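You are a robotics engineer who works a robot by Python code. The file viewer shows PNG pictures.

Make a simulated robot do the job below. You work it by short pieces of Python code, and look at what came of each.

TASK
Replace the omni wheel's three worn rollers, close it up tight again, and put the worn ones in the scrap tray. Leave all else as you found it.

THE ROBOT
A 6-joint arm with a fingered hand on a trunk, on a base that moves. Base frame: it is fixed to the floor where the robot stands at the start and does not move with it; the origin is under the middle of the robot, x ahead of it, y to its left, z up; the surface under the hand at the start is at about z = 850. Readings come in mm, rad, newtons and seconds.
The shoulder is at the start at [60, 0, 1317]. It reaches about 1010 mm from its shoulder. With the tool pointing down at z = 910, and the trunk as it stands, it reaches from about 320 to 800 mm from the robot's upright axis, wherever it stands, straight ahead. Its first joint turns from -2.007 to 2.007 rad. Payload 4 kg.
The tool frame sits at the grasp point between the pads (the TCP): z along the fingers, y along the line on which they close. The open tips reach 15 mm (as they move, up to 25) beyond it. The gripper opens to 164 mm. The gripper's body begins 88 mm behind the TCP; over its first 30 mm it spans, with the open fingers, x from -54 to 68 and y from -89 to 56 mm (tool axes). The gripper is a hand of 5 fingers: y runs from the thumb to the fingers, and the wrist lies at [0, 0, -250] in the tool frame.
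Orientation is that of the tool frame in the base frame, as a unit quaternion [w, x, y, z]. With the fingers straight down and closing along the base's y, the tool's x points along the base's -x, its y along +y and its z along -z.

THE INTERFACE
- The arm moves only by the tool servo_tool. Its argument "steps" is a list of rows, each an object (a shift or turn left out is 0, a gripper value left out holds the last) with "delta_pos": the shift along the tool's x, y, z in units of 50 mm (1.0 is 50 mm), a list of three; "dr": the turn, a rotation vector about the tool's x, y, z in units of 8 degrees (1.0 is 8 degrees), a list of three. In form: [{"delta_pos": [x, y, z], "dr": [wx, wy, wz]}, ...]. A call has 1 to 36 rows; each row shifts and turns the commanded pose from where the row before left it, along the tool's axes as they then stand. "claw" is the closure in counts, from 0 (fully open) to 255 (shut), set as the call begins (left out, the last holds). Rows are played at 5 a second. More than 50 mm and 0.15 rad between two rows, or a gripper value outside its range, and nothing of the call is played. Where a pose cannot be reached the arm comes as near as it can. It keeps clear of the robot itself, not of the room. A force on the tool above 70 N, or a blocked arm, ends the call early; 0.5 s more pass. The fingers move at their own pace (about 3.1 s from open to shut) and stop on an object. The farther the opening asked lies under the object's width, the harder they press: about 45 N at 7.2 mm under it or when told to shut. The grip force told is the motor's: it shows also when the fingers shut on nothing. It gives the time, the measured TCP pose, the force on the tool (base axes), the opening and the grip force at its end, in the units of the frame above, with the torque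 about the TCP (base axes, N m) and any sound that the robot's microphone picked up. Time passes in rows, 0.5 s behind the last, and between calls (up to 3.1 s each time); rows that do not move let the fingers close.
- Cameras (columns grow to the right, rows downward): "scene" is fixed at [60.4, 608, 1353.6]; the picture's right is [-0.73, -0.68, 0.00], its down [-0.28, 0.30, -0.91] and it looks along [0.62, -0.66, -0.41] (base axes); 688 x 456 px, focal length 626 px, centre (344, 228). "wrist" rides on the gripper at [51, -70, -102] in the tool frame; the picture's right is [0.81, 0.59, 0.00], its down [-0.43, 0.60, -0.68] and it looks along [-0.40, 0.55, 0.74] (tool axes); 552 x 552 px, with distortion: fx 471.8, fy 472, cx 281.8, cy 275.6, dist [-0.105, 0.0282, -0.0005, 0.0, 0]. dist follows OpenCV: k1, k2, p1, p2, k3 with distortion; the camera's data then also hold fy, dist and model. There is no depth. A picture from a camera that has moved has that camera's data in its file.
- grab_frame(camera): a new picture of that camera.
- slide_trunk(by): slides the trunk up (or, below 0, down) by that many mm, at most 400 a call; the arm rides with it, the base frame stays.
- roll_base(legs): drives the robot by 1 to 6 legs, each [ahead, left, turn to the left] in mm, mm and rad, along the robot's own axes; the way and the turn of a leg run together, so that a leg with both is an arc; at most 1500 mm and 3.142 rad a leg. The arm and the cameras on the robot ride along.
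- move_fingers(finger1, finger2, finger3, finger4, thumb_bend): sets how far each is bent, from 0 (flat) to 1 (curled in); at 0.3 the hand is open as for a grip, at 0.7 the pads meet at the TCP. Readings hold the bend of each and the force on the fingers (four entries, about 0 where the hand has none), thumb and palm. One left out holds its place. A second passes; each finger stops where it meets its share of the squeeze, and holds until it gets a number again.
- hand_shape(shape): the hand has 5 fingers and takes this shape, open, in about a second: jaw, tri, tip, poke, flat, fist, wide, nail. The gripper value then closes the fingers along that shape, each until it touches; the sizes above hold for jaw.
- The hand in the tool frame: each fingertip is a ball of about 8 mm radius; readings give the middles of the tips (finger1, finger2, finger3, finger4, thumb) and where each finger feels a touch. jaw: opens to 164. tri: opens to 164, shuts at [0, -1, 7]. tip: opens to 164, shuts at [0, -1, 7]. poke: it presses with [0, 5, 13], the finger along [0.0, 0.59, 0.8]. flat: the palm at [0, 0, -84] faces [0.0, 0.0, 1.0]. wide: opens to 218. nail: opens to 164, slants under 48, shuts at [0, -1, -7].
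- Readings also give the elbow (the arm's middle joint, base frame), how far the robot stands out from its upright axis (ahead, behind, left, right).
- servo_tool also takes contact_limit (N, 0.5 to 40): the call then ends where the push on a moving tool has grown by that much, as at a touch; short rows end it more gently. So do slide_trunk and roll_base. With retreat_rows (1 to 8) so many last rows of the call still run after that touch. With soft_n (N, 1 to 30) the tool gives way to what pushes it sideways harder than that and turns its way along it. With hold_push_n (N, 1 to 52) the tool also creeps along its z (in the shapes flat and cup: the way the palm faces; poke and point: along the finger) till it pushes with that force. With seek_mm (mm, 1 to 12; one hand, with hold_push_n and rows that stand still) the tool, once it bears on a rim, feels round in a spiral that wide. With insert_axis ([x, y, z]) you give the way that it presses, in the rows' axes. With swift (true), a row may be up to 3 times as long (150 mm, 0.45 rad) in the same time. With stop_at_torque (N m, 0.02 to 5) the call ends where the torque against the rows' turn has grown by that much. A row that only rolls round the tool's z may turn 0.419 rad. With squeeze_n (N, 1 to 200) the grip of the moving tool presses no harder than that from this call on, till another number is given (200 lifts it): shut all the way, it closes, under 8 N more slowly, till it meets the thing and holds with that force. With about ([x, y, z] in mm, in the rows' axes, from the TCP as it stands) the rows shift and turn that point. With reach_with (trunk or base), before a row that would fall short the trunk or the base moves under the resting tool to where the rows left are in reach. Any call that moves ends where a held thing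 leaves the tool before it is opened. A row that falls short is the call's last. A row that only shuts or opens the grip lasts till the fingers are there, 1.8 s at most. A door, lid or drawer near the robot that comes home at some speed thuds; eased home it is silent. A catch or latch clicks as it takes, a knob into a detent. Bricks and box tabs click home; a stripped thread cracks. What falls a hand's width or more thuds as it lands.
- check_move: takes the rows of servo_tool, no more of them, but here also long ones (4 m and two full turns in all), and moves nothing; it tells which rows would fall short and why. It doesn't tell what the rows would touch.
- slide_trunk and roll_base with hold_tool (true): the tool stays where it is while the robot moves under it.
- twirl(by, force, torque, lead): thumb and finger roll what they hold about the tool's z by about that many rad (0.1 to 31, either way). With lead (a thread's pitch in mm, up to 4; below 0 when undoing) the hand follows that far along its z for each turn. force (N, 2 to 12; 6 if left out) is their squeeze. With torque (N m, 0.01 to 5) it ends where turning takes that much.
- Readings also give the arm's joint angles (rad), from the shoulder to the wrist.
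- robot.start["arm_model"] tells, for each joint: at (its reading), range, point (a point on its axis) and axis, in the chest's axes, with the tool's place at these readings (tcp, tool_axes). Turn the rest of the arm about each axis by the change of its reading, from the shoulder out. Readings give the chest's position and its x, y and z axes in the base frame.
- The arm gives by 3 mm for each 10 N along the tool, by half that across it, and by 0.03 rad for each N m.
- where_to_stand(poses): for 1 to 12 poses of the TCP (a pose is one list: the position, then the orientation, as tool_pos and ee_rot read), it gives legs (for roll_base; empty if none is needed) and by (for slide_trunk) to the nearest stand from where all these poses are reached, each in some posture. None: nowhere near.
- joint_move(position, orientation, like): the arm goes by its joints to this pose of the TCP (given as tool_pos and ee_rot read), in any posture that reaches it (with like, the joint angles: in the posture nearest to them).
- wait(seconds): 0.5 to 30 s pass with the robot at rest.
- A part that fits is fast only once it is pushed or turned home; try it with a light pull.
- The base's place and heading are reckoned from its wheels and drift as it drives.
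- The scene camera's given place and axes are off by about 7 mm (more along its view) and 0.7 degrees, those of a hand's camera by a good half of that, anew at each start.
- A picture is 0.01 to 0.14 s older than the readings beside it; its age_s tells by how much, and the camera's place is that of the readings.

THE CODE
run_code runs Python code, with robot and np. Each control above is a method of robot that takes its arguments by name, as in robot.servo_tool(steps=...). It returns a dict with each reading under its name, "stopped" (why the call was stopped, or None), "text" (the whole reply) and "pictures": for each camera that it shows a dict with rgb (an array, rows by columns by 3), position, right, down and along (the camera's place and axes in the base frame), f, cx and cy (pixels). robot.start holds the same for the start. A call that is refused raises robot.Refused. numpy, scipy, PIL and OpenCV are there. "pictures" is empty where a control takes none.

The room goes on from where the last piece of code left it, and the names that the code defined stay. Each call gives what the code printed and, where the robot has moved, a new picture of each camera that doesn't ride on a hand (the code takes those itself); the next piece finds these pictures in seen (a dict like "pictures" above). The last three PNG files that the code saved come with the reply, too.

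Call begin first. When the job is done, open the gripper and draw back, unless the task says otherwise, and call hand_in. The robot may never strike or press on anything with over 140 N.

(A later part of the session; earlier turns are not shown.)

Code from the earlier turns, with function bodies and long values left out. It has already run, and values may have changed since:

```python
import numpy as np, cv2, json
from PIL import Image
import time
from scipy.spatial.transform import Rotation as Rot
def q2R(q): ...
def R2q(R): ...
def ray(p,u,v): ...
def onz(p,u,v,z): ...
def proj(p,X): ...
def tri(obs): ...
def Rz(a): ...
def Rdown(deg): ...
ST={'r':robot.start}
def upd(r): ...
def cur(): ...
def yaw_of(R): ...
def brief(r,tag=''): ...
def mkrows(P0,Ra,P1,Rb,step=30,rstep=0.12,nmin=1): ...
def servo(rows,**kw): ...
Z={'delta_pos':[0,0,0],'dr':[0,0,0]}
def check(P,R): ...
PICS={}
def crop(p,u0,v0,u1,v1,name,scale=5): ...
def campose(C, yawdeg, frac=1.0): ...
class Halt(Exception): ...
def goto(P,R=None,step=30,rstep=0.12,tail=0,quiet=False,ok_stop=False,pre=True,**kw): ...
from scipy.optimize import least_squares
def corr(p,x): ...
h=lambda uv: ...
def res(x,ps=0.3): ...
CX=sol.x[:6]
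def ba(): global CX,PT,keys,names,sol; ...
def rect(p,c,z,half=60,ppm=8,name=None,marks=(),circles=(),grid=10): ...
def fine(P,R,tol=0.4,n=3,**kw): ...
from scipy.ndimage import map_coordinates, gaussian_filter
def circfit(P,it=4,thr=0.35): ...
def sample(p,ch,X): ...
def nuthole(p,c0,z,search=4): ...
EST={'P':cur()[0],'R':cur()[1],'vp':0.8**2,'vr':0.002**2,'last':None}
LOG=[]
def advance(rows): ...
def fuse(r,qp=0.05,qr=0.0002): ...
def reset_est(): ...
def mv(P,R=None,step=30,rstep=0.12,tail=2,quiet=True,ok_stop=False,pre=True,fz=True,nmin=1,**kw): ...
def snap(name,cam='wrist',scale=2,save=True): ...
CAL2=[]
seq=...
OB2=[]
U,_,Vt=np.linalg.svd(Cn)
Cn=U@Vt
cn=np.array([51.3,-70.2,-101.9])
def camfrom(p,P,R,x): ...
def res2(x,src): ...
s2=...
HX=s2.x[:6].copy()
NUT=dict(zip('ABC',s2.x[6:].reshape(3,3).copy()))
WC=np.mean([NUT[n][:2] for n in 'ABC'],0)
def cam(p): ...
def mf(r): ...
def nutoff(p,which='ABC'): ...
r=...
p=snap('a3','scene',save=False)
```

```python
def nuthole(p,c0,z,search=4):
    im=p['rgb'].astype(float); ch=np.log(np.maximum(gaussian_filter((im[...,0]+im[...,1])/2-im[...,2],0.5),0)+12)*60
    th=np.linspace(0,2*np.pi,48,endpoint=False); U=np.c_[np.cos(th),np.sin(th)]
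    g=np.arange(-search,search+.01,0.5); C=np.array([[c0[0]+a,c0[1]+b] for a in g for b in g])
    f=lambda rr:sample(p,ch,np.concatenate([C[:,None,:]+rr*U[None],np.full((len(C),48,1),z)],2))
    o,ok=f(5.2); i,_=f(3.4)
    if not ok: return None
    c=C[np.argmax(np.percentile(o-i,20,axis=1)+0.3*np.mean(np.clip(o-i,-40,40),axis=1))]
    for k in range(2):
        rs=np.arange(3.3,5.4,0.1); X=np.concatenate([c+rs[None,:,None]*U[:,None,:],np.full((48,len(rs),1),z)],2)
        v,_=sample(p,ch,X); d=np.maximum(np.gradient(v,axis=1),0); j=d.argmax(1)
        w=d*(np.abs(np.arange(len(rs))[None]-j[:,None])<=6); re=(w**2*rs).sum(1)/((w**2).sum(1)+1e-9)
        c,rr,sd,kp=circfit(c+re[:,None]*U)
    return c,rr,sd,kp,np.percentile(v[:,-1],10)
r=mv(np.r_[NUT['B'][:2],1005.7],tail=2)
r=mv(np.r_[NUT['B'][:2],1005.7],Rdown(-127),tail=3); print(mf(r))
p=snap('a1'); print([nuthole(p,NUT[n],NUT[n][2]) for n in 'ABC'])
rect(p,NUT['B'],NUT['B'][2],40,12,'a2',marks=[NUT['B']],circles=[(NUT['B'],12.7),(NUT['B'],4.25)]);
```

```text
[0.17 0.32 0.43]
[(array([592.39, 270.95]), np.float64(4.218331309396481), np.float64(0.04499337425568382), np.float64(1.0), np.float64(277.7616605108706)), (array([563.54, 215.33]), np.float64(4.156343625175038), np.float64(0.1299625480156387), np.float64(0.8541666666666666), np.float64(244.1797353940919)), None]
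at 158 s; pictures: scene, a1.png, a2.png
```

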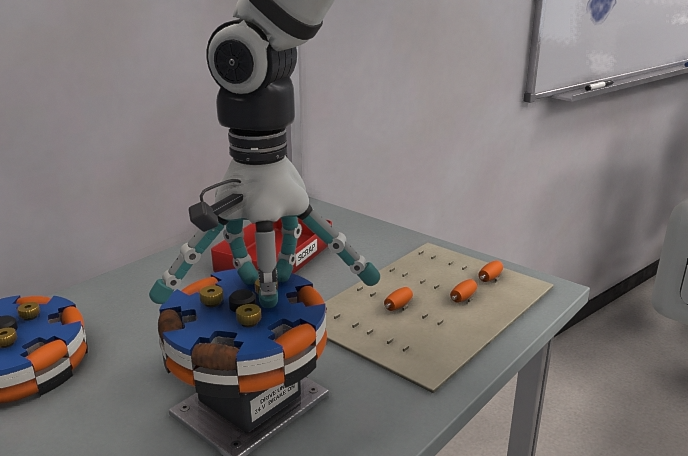

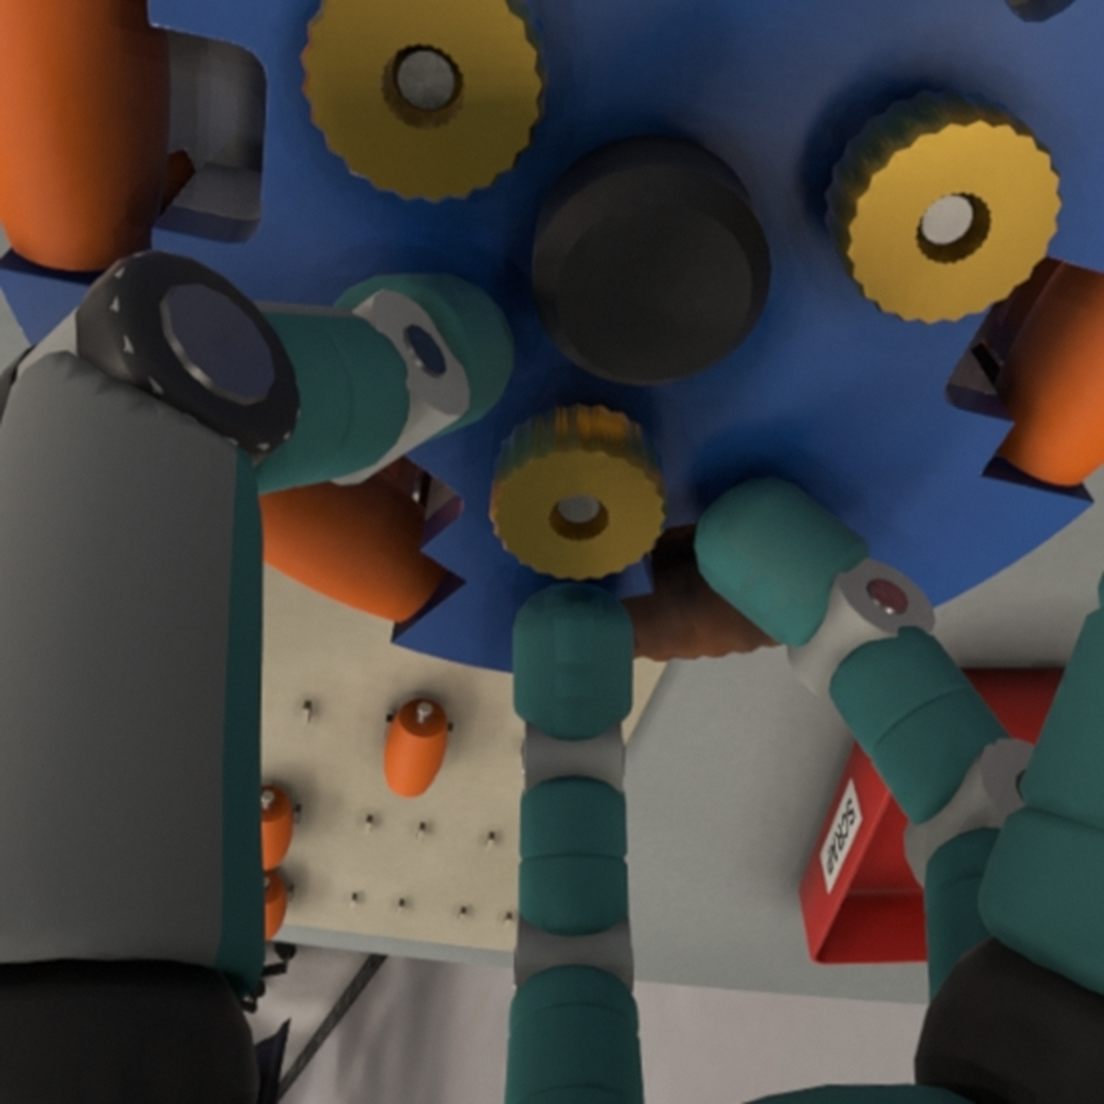

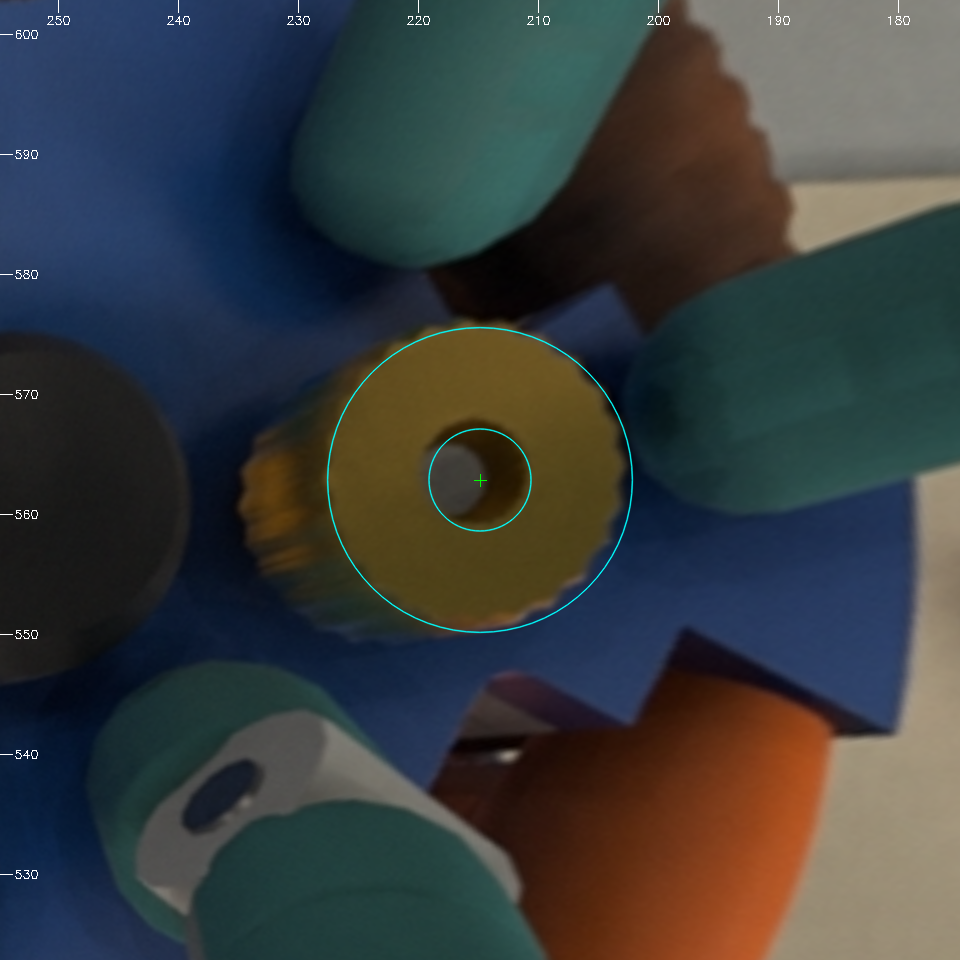

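```python
PB=np.r_[NUT['B'][:2]+[0.5,0.3],1005.7]
r=mv(PB,Rdown(-127),tail=1,fz=False)
r=servo([Z]*8,claw=255,squeeze_n=20); brief(r); print(r['fingertips'],r['finger forces'])
snap('g0',save=False)
for yaw in (-125,-123,-121,-118,-115,-111,-107,-103):
    r=mv(PB,Rdown(yaw),tail=2,fz=False); print(yaw,'%.1f'%yaw_of(q2R(r['ee_rot'])),mf(r),r['moment'],r['gripper_width'],r['grip_force'],r['finger forces'])
snap('a1'); print(r['text'])
```

```text
t 161.4 pos [562.6, 215.9, 1005.7] yaw -126.8 F [-0.7, -1.4, -0.7] M [0.03, 0.01, -0.03] w 20.4 g 14.1 stop None
    ['mean force: [-0.07, -0.49, 0.14]', 'touch: [-, [8.5, 9.4, 7.5], [-6.6, 9.9, 6.3], -, [-0.3, -11.6, 6.1]]', "joints allow a turn about the tool's z of: [1.92, -4.014]"]
[[89.1, -29.4, 5.6], [11.4, 14.7, 7.2], [-10.1, 13.7, 6.7], [-90.9, -28.7, 4.2], [0.6, -17.4, 5.4]] [0.0, 8.0, 8.6, 0.0, 13.2, 0.0]
-125 -125.2 [-0.95 -1.72 -0.13] [0.0, 0.01, -0.02] 20.4 14.2 [0.0, 7.7, 8.5, 0.1, 13.1, 0.0]
-123 -123.4 [-1.08 -1.92  0.15] [0.02, 0.04, 0.0] 20.5 19.7 [0.0, 10.4, 10.5, 0.0, 17.2, 0.0]
-121 -121.2 [-1.53 -1.84 -0.53] [0.0, -0.01, -0.03] 20.5 20.0 [0.0, 10.7, 10.5, 0.1, 18.4, 0.0]
-118 -118.0 [-1.99 -1.98  0.22] [0.01, 0.0, -0.04] 20.5 19.9 [0.0, 10.7, 10.5, 0.0, 18.6, 0.1]
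-115 -115.3 [-2.08 -1.93 -0.07] [0.0, 0.05, 0.0] 20.5 20.1 [0.0, 10.7, 10.6, 0.1, 18.7, 0.1]
-111 -111.2 [-0.14 -3.27  0.  ] [0.0, 0.03, -0.02] 20.5 20.0 [0.0, 11.0, 11.4, 0.0, 18.0, 0.0]
-107 -107.1 [-0.34 -3.35  0.07] [-0.03, 0.01, -0.04] 20.5 19.6 [0.0, 11.0, 11.5, 0.0, 18.0, 0.1]
-103 -103.2 [ 0.29 -1.81  0.45] [-0.02, -0.03, 0.01] 19.8 13.6 [0.1, 7.7, 8.0, 0.0, 12.9, 0.0]
time: 168.0
tool_pos: [562.6, 214.4, 1005.9]
ee_rot: [0.001, 0.784, 0.621, 0.001]
contact_force: [0.4, -0.9, 0.1]
mean force: [0.29, -1.81, 0.45]
moment: [-0.02, -0.03, 0.01]
gripper_width: 19.8
grip_force: 13.6
shape: tip
bend: [0.27, 0.65, 0.65, 0.27, 0.65]
finger forces: [0.1, 7.7, 8.0, 0.0, 12.9, 0.0]
fingertips: [[89.1, -29.4, 5.6], [10.8, 15.1, 6.8], [-10.0, 15.4, 5.8], [-89.2, -29.2, 4.8], [-0.1, -17.6, 7.5]]
touch: [-, [9.2, 10.3, 6.3], [-7.5, 10.1, 6.4], -, [-0.7, -11.8, 6.3]]
joint angles: [-0.401, 0.733, 0.0, 1.747, 0.0, 0.658, 0.634]
elbow: [304.7, 104.3, 1553.0]
joints allow a turn about the tool's z of: [2.269, -3.665]
trunk travel left (down, up): [-845.0, 145.0]
robot x, y, heading: [1.8, 1.5, 0.001]
stands out: [624.0, 308.0, 318.0, 308.0]
chest position: [1.9, 2.4, 1316.2]
chest axes: [[1.0, 0.0001, -0.0019], [-0.0001, 1.0, -0.0016], [0.0019, 0.0016, 1.0]]
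at 168 s; pictures: scene, a1.png
```

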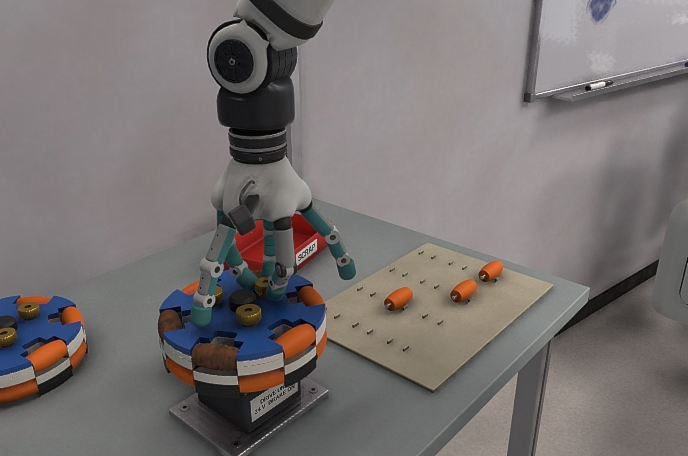

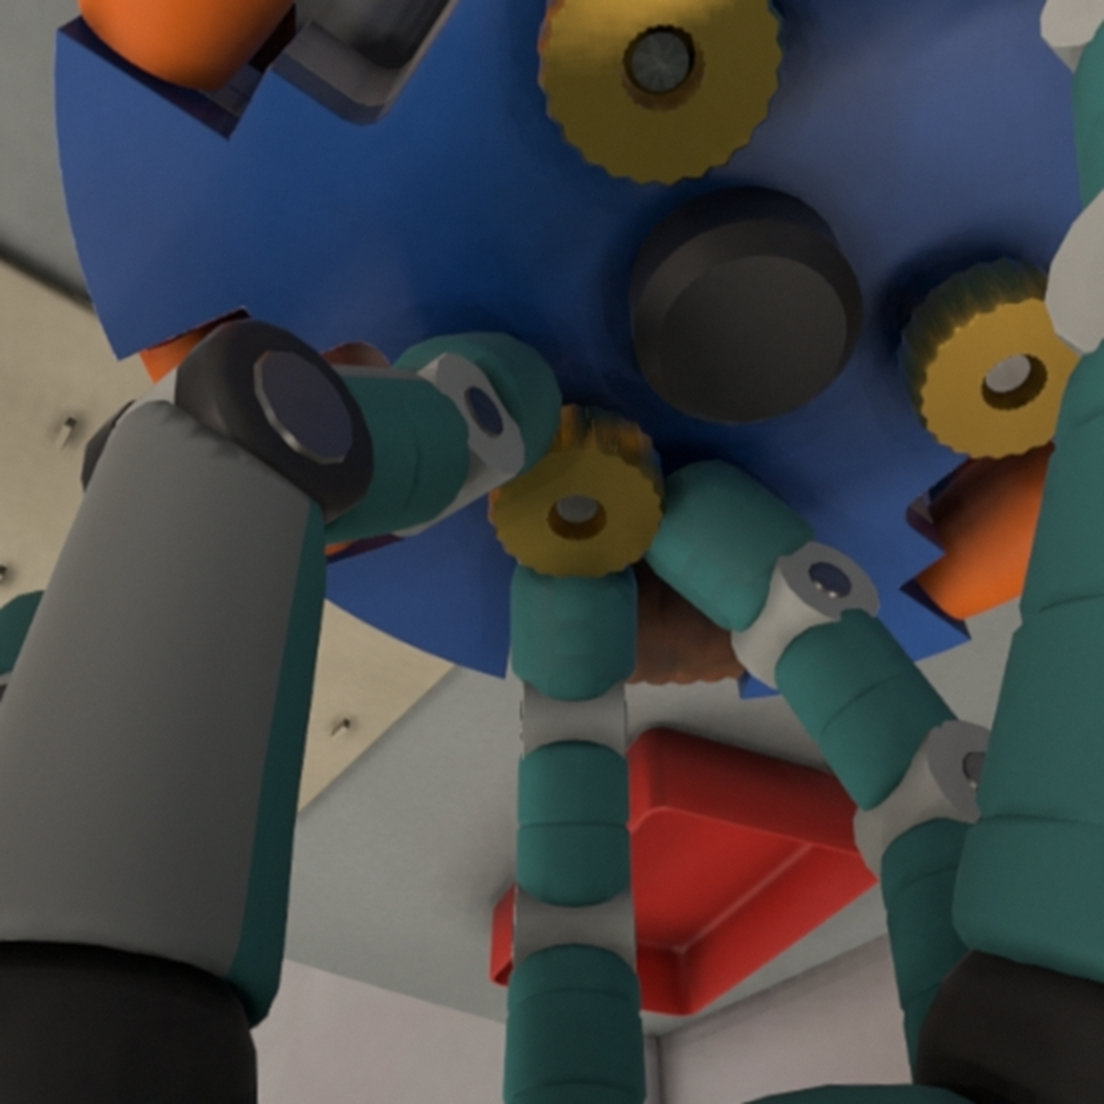

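```python
YAW={'B':-105,'A':-129,'C':-9}
def nutheight(p,n,zguess,ref=None):
    o=nuthole(p,NUT[n],zguess,search=3)
    if o is None: return None
    d=o[0]-NUT[n][:2]
    if ref is not None: d=d-ref
    C=cam(p)['position']; u=NUT[n][:2]-C[:2]; L=np.linalg.norm(u); u/=L; tan=L/(C[2]-zguess)
    return zguess+(d@u)/tan, d@[-u[1],u[0]], o[2]
def pulltest(P,dz=1.5):
    r=mv(P+[0,0,dz],tail=4,fz=False,pre=False); return mf(r)[2],r
HW=26
def unscrew(n,P,strokes,pitch,first=False):
    y0=YAW[n]
    for s in range(strokes):
        if not(first and s==0):
            r=servo([Z]*2,claw=207)
            r=mv(P,Rdown(y0-HW),rstep=0.14,tail=1,fz=False,pre=False)
            r=servo([Z]*5,claw=240,squeeze_n=12)
        w0=r['gripper_width'] if not(first and s==0) else 0
        ya=yaw_of(EST['R']); dy=((y0+HW-ya+180)%360)-180
        P=P+[0,0,pitch*dy/360]; TURN[n]+=dy
        r=mv(P,Rdown(y0+HW),rstep=0.14,tail=1,fz=False,pre=False); F=r['contact_force']; M=r['moment']
        fz,r=pulltest(P)
        p=snap('u',save=False); off=nutoff(p,[k for k in 'ABC' if k!=n and k in ON]); ref=np.mean(list(off.values()),0) if off else None
        hh=nutheight(p,n,P[2]-1.8,ref)
        print('turned %d'%TURN[n],'F',F,'Mz',M[2],'pull %.1f'%fz,'w',w0,r['gripper_width'],'g',r['grip_force'],'h',np.round(hh,2) if hh else None,'ref',ref)
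        if fz>-1.0:
            print('maybe free'); return P,True
        r=mv(P,tail=0,fz=False,pre=False)
    return P,False
TURN={'A':0,'B':24,'C':0}; ON=set('ABC')
t0=time.time()
PB,free=unscrew('B',PB,5,1.25,first=True); print(time.time()-t0,ST['r']['time'])
snap('a1'); print(ST['r']['fingertips'])
```

```text
turned 48 F [-2.0, 0.1, -0.1] Mz -0.04 pull -4.5 w 0 19.8 g 19.6 h [1004.57   -0.67    0.17] ref [0.89 1.01]
turned 100 F [1.3, 2.4, 0.1] Mz 0.02 pull -1.5 w 22.7 22.7 g 12.2 h [1004.66   -0.69    0.2 ] ref [1.89 0.57]
turned 152 F [-1.9, -1.9, -0.7] Mz 0.01 pull -1.9 w 23.8 23.6 g 12.2 h [1005.37   -0.59    0.17] ref [0.61 1.02]
turned 204 F [1.4, 1.9, 0.3] Mz -0.07 pull -0.3 w 21.0 20.8 g 11.7 h [1004.87   -0.55    0.15] ref [0.67 1.08]
maybe free
75.28222513198853 199.6
[[89.0, -29.5, 5.1], [10.8, 14.6, 7.9], [-9.9, 14.8, 6.5], [-98.5, -32.3, 1.3], [-0.5, -18.0, 6.6]]
at 200 s; pictures: scene, a1.png
```

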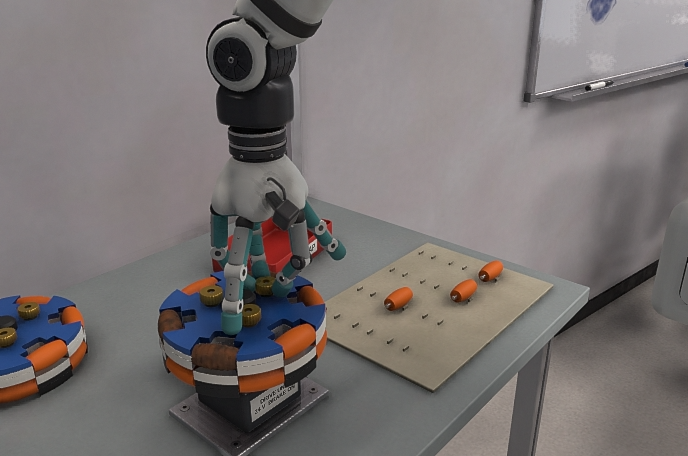

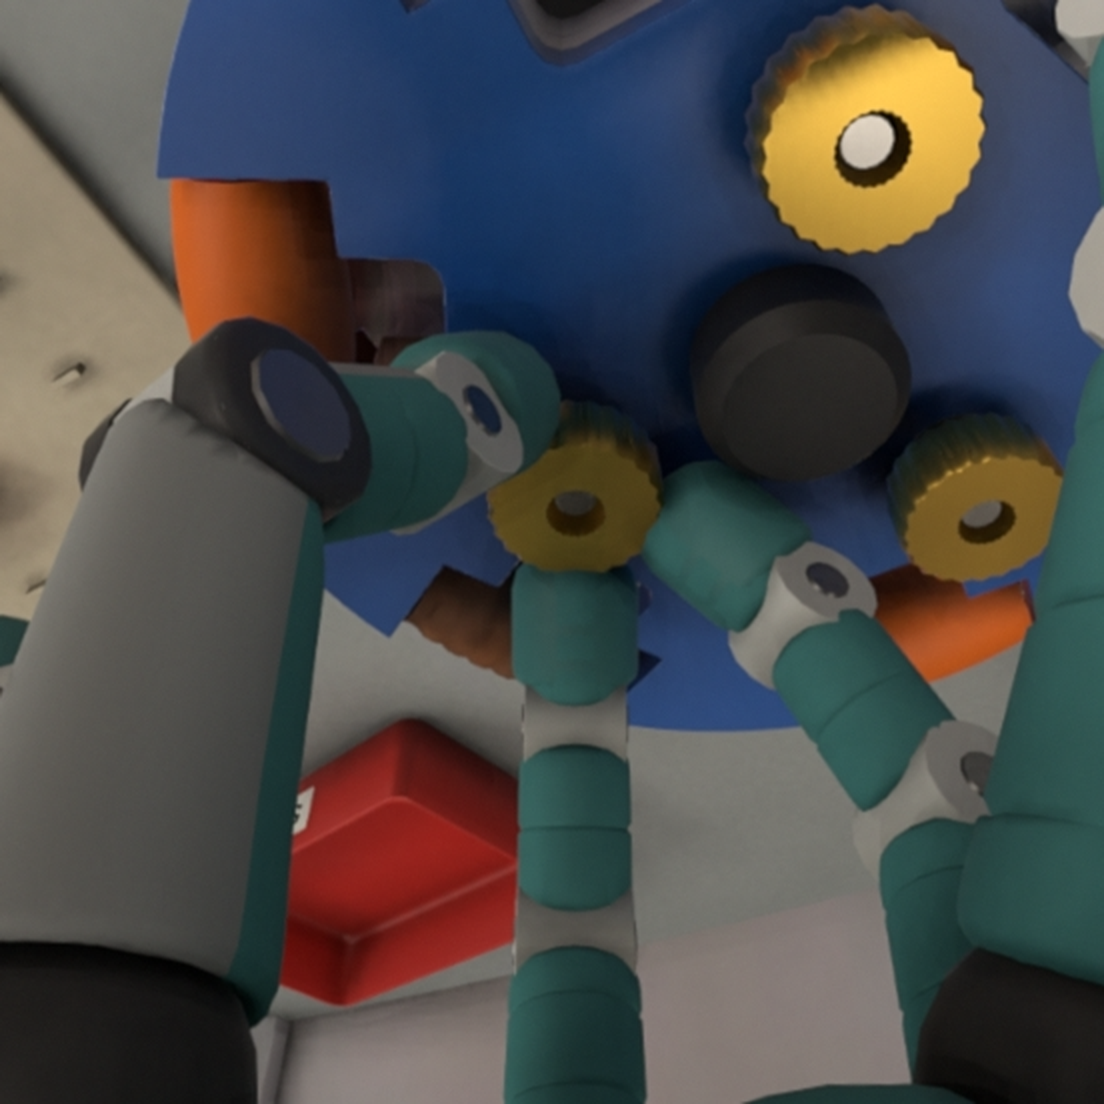

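```python
for dz in (2.5,3.5):
    fz,r=pulltest(PB,dz); print(dz,mf(r),r['tool_pos'],r['grip_force'],r['gripper_width'],r['fingertips'])
    p=snap('u',save=False); off=nutoff(p,'AC'); print(off,nutheight(p,'B',1005,np.mean(list(off.values()),0)))
    if fz<-2.5: break
r=mv(PB,tail=3,fz=False); print(mf(r))
```

```text
2.5 [-1.41  0.1  -4.48] [563.2, 215.2, 1008.2] 11.9 20.9 [[89.0, -29.5, 5.1], [10.8, 14.6, 7.9], [-9.9, 14.8, 6.5], [-98.5, -32.3, 1.3], [-0.5, -18.0, 6.6]]
{'A': array([1.4 , 0.96]), 'C': array([0.5 , 0.93])} (np.float64(1005.0345172081197), np.float64(-0.7163058263996394), np.float64(0.1367064871964041))
[-0.03  0.08  0.22]
at 202 s; pictures: scene
```

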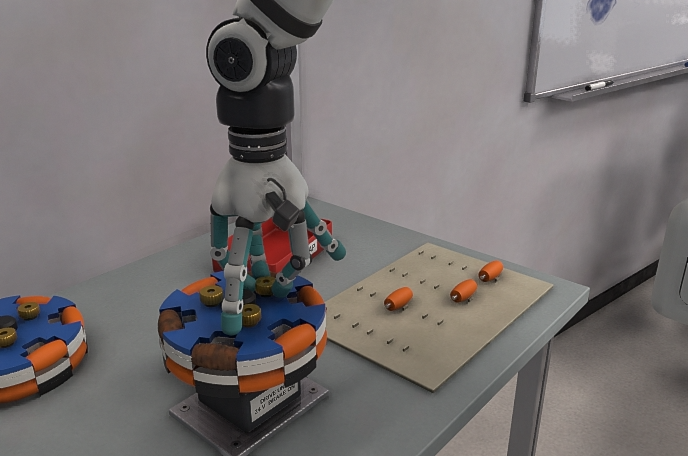

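```python
def unscrew(n,P,strokes,pitch,test_from=0,look=2):
    y0=YAW[n]
    for s in range(strokes):
        r=servo([Z]*2,claw=207)
        r=mv(P,Rdown(y0-HW),rstep=0.16,tail=1,fz=True,pre=False)
        r=servo([Z]*5,claw=240,squeeze_n=12)
        w0=r['gripper_width']; dy=2*HW
        P=P+[0,0,pitch*dy/360]; TURN[n]+=dy
        r=mv(P,Rdown(y0+HW),rstep=0.16,tail=1,fz=False,pre=False); F=r['contact_force']; M=r['moment']
        fz=-9.9
        if TURN[n]>=test_from:
            fz,r=pulltest(P,2.5)
            if fz>-1.5: fz,r=pulltest(P,4)
        hh=ref=None
        if s%look==look-1 or fz>-1.5:
            p=snap('u',save=False); off=nutoff(p,[k for k in 'ABC' if k!=n and k in ON]); ref=np.mean(list(off.values()),0) if off else None
            hh=nutheight(p,n,P[2]-1.8,ref)
        print('turned %d'%TURN[n],'z %.1f'%P[2],'F',F,'Mz',M[2],'pull %.1f'%fz,'w',w0,r['gripper_width'],'g',r['grip_force'],'h',np.round(hh,2) if hh else None,'ref',ref)
        if fz>-1.5:
            print('free'); return P,True
        if np.linalg.norm(F)>10: raise Halt('force')
        if TURN[n]>=test_from: r=mv(P,tail=0,fz=False,pre=False)
    return P,False
t0=time.time()
PB,free=unscrew('B',PB+[0.3,0.5,0.3],10,1.5); print(time.time()-t0,ST['r']['time'])
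snap('a1'); p=snap('a3','scene',save=False); crop(p,190,230,320,340,'a3',8);
```

```text
turned 256 z 1006.8 F [-0.4, 2.0, 0.6] Mz 0.02 pull -4.3 w 21.8 21.6 g 11.7 h None ref None
turned 308 z 1007.1 F [-2.0, -0.9, 0.3] Mz -0.04 pull -3.8 w 23.0 22.9 g 12.4 h [1005.88   -1.48    0.15] ref [2.47 1.33]
turned 360 z 1007.3 F [-1.6, -2.2, -0.7] Mz -0.01 pull -6.4 w 21.2 19.7 g 11.7 h None ref None
turned 412 z 1007.5 F [-0.8, -0.6, -0.1] Mz -0.03 pull -2.7 w 25.0 23.1 g 12.0 h [1006.35   -1.13    0.16] ref [2.4  0.35]
turned 464 z 1007.7 F [-0.9, -2.6, -0.5] Mz 0.0 pull -3.8 w 24.0 23.5 g 12.1 h None ref None
turned 516 z 1007.9 F [0.9, 0.8, -2.4] Mz -0.02 pull -6.2 w 24.7 23.6 g 11.8 h [1006.35   -0.99    0.14] ref [1.92 1.02]
turned 568 z 1008.1 F [-1.6, -1.5, 0.7] Mz -0.03 pull -4.3 w 18.9 19.2 g 12.9 h None ref None
turned 620 z 1008.4 F [0.5, 1.1, 0.5] Mz -0.04 pull -4.5 w 21.8 21.1 g 11.9 h [1006.94   -1.18    0.15] ref [2.66 1.17]
turned 672 z 1008.6 F [0.0, 2.5, 0.2] Mz 0.0 pull -4.4 w 24.1 22.6 g 12.2 h None ref None
turned 724 z 1008.8 F [-2.6, 0.3, 0.7] Mz -0.04 pull -4.9 w 21.4 22.1 g 11.8 h [1007.53   -1.53    0.13] ref [2.94 0.64]
224.75406169891357 290.1
at 290 s; pictures: scene, a1.png, a3.png
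```

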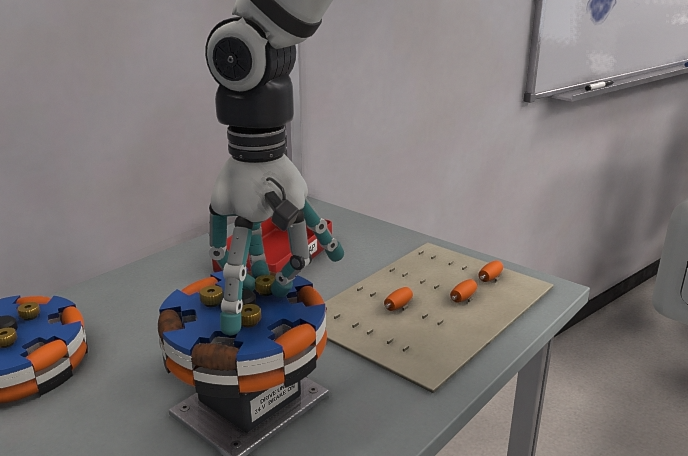

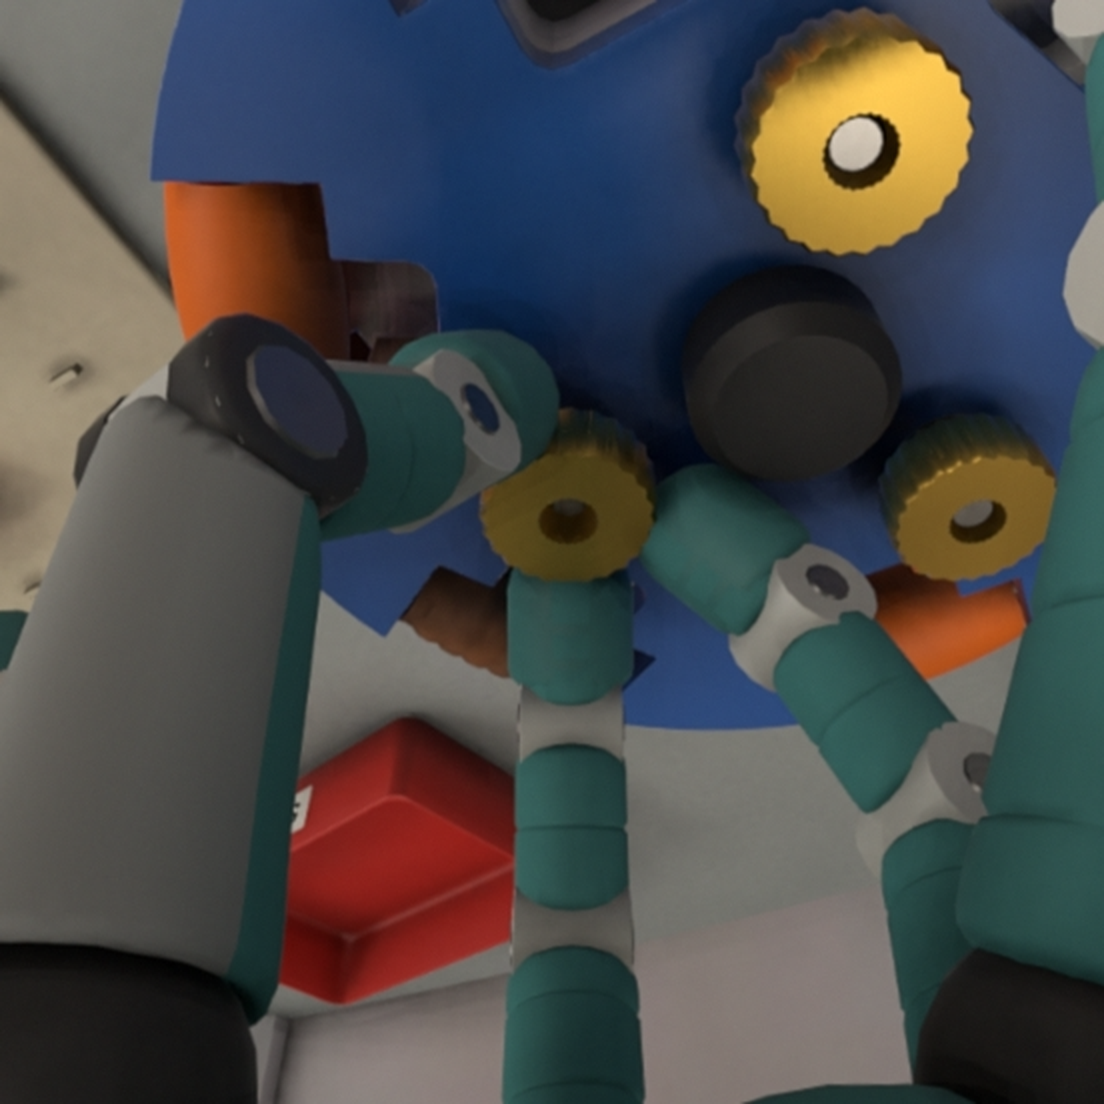

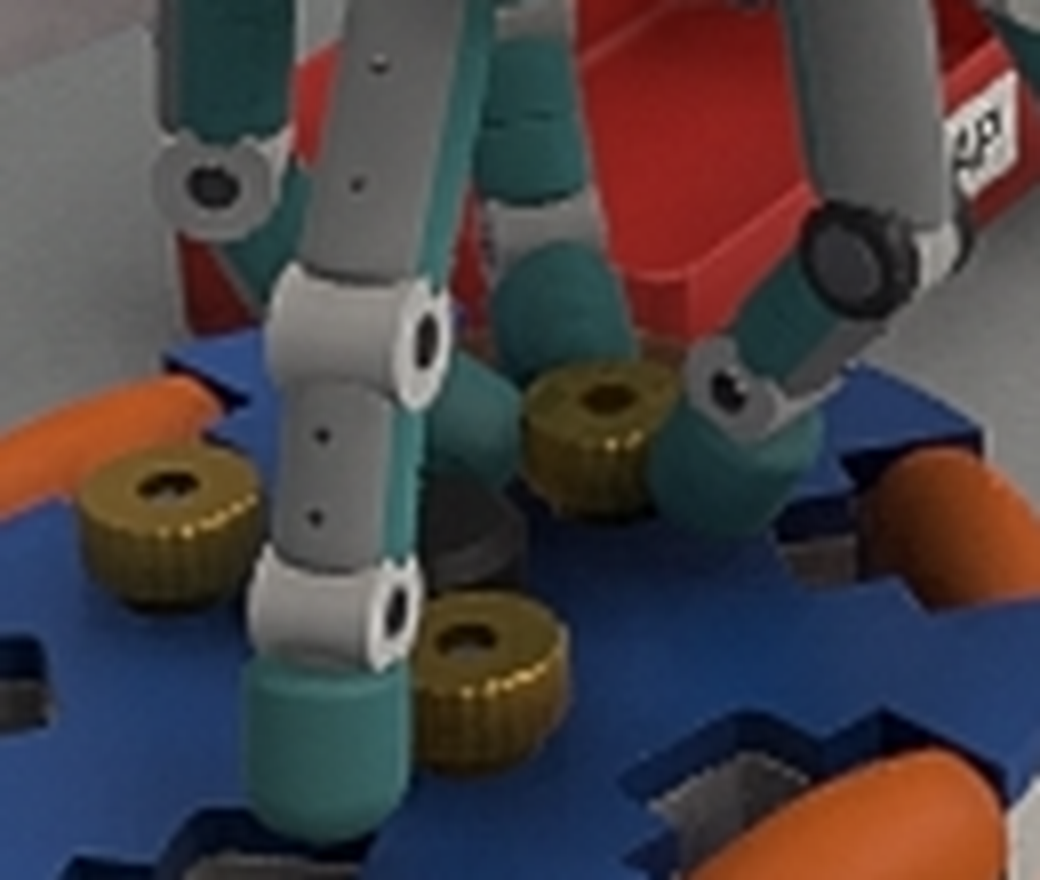

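```python
def recentre(p,n,ztop,gain=0.7):
    o=nuthole(p,NUT[n],ztop,search=3.5)
    if o is None or o[2]>0.25: return None
    d=o[0]-NUT[n][:2]; EST['P'][:2]-=gain*d; return d
def unscrew(n,strokes,pitch,test_from=0,look=2):
    y0=YAW[n]; zf=lambda:np.r_[NUT[n][:2],1005.9+pitch*TURN[n]/360]
    for s in range(strokes):
        r=servo([Z]*1,claw=207)
        r=mv(zf(),Rdown(y0-HW),rstep=0.16,tail=1,fz=False,pre=False)
        d=hh=None
        if s%look==0:
            p=snap('u',save=False); off=nutoff(p,[k for k in 'ABC' if k!=n and k in ON]); ref=np.mean(list(off.values()),0) if off else None
            hh=nutheight(p,n,NUT[n][2]+pitch*TURN[n]/360,ref)
            d=recentre(p,n,NUT[n][2]+pitch*TURN[n]/360)
            EST['P'][2]+=0.15*(r['tool_pos'][2]-EST['P'][2]-0.4)
            r=mv(zf(),tail=4,fz=False,pre=False,claw=240,squeeze_n=12)
        else: r=servo([Z]*5,claw=240,squeeze_n=12)
        w0=r['gripper_width']; TURN[n]+=2*HW; P=zf()
        r=mv(P,Rdown(y0+HW),rstep=0.16,tail=1,fz=False,pre=False); F=r['contact_force']; M=r['moment']
        fz=-9.9
        if TURN[n]>=test_from:
            fz,r=pulltest(P,2.5)
            if fz>-1.5: fz,r=pulltest(P,4)
        print('turned %d'%TURN[n],'z %.1f'%P[2],'F',F,'Mz',M[2],'pull %.1f'%fz,'w',w0,r['gripper_width'],'g',r['grip_force'],'h',np.round(hh,2) if hh else None,'d',d)
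        if fz>-1.5:
            print('free'); return True
        if np.linalg.norm(F)>10: raise Halt('force')
        if TURN[n]>=test_from: r=mv(P,tail=0,fz=False,pre=False)
    return False
t0=time.time()
free=unscrew('B',12,1.5); print(time.time()-t0,ST['r']['time'])
snap('a1'); p=snap('a3','scene',save=False); crop(p,190,230,320,340,'a3',8);
```

```text
turned 776 z 1009.1 F [0.1, -2.1, 0.2] Mz -0.04 pull -5.6 w 22.3 22.8 g 12.1 h [1007.3    -0.21    0.11] d [0.34 0.14]
turned 828 z 1009.4 F [0.7, 0.7, 0.0] Mz -0.05 pull -5.1 w 21.1 20.5 g 12.0 h None d None
turned 880 z 1009.6 F [2.0, 1.4, -0.4] Mz -0.02 pull -4.5 w 19.5 20.0 g 11.9 h [1008.24   -0.78    0.14] d [ 0.63 -0.8 ]
turned 932 z 1009.8 F [-0.8, -2.5, -0.1] Mz -0.03 pull -5.6 w 19.7 19.3 g 12.5 h None d None
turned 984 z 1010.0 F [1.8, 0.6, 0.0] Mz -0.02 pull -3.6 w 21.7 20.7 g 12.3 h [1008.26   -0.65    0.12] d [0.45 0.24]
turned 1036 z 1010.2 F [1.4, 1.8, 0.4] Mz -0.04 pull -3.3 w 19.9 19.3 g 12.3 h None d None
turned 1088 z 1010.4 F [-2.2, -2.1, 1.4] Mz -0.03 pull -4.4 w 20.3 20.9 g 12.1 h [1008.65   -0.81    0.13] d [ 0.27 -0.18]
turned 1140 z 1010.6 F [1.3, 1.4, 0.1] Mz -0.04 pull -4.0 w 21.6 21.1 g 11.8 h None d None
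turned 1192 z 1010.9 F [1.9, 0.6, 0.2] Mz 0.0 pull -3.4 w 19.9 19.3 g 11.5 h [1009.07   -0.63    0.13] d [-0.03  0.18]
turned 1244 z 1011.1 F [-0.3, -0.7, 0.7] Mz -0.01 pull -3.7 w 19.7 18.8 g 11.5 h None d None
turned 1296 z 1011.3 F [0.9, 2.0, 0.2] Mz -0.04 pull -3.0 w 20.6 21.1 g 12.3 h [1008.97   -0.19    0.14] d [-0.38  0.75]
turned 1348 z 1011.5 F [0.2, -1.1, 1.1] Mz -0.03 pull -5.4 w 20.4 20.5 g 12.4 h None d None
147.3279583454132 391.4
at 391 s; pictures: scene, a1.png, a3.png
```

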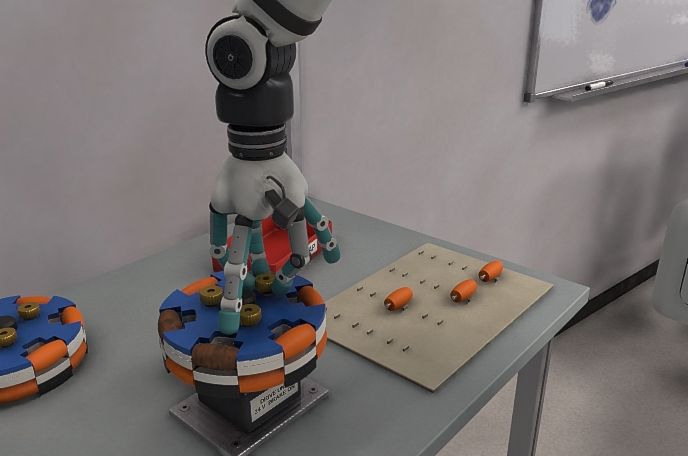

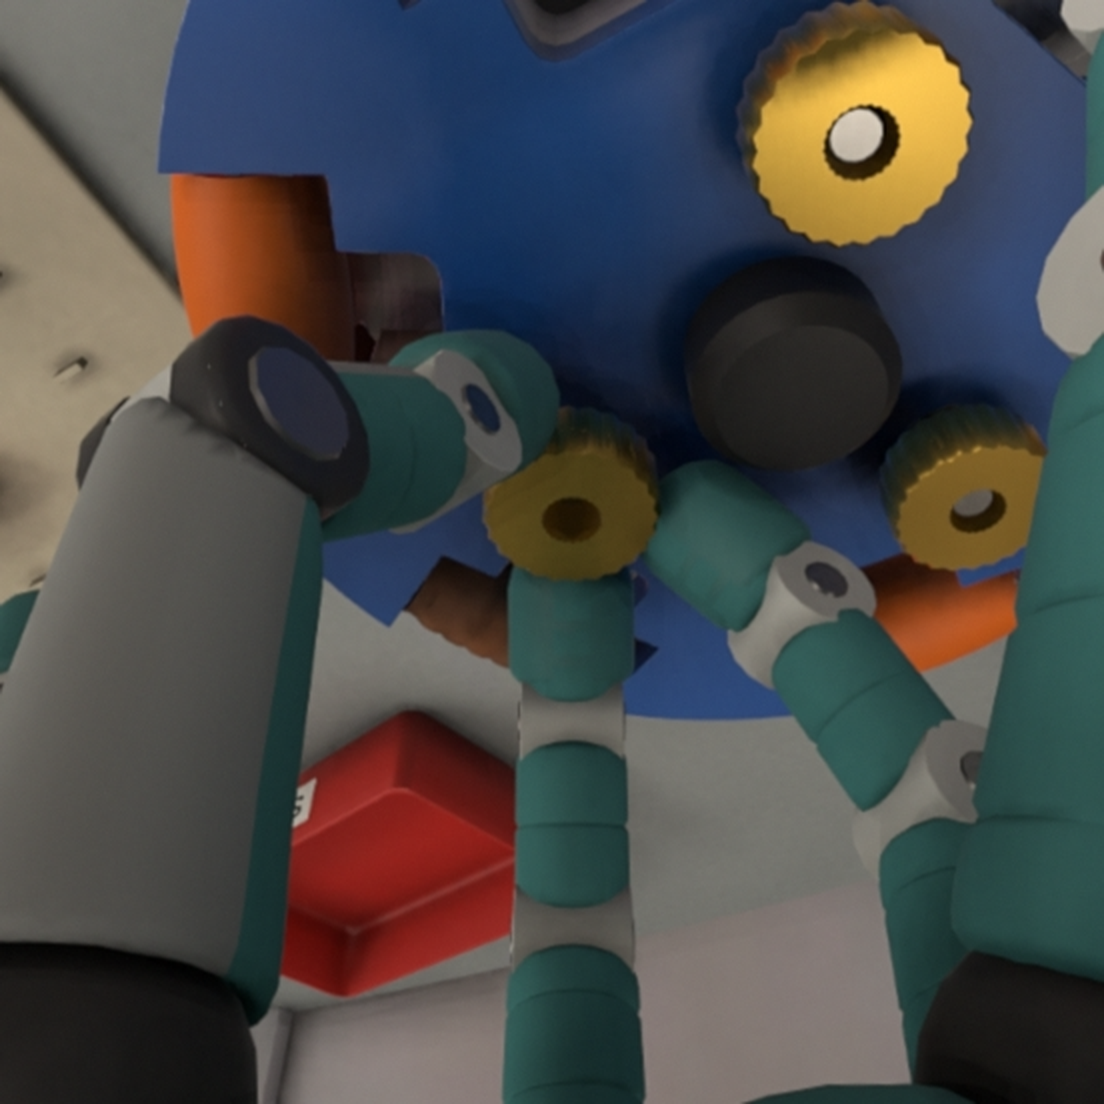

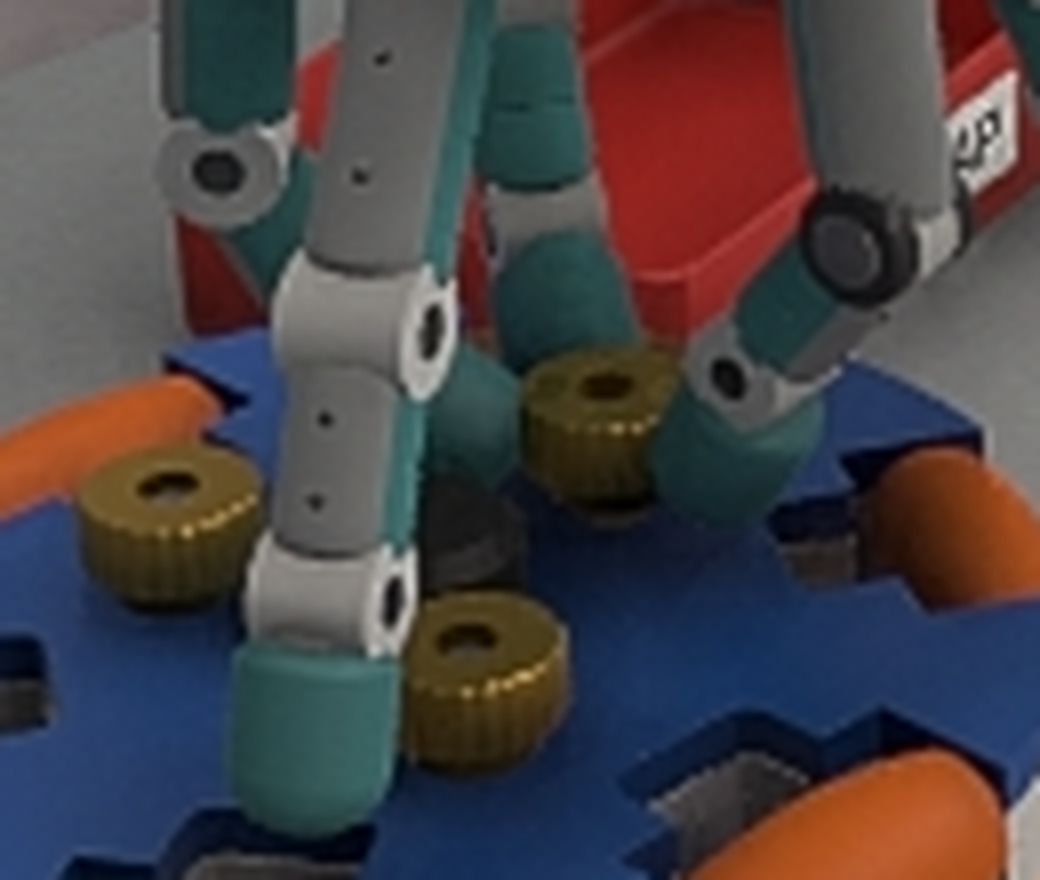

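```python
t0=time.time()
free=unscrew('B',16,1.5,look=3); print(time.time()-t0,ST['r']['time'])
snap('a1'); p=snap('a3','scene',save=False); crop(p,190,230,320,340,'a3',8);
```

```text
turned 1400 z 1011.7 F [1.5, 2.0, 0.6] Mz 0.0 pull -5.3 w 20.9 20.5 g 12.3 h [1009.89   -0.7     0.11] d [-0.51 -0.29]
turned 1452 z 1011.9 F [1.5, 0.4, -0.7] Mz -0.02 pull -4.6 w 20.8 20.5 g 11.6 h None d None
turned 1504 z 1012.2 F [0.0, -0.6, 0.7] Mz -0.03 pull -0.2 w 21.1 20.6 g 12.2 h None d None
free
37.653374433517456 418.6
at 419 s; pictures: scene, a1.png, a3.png
```

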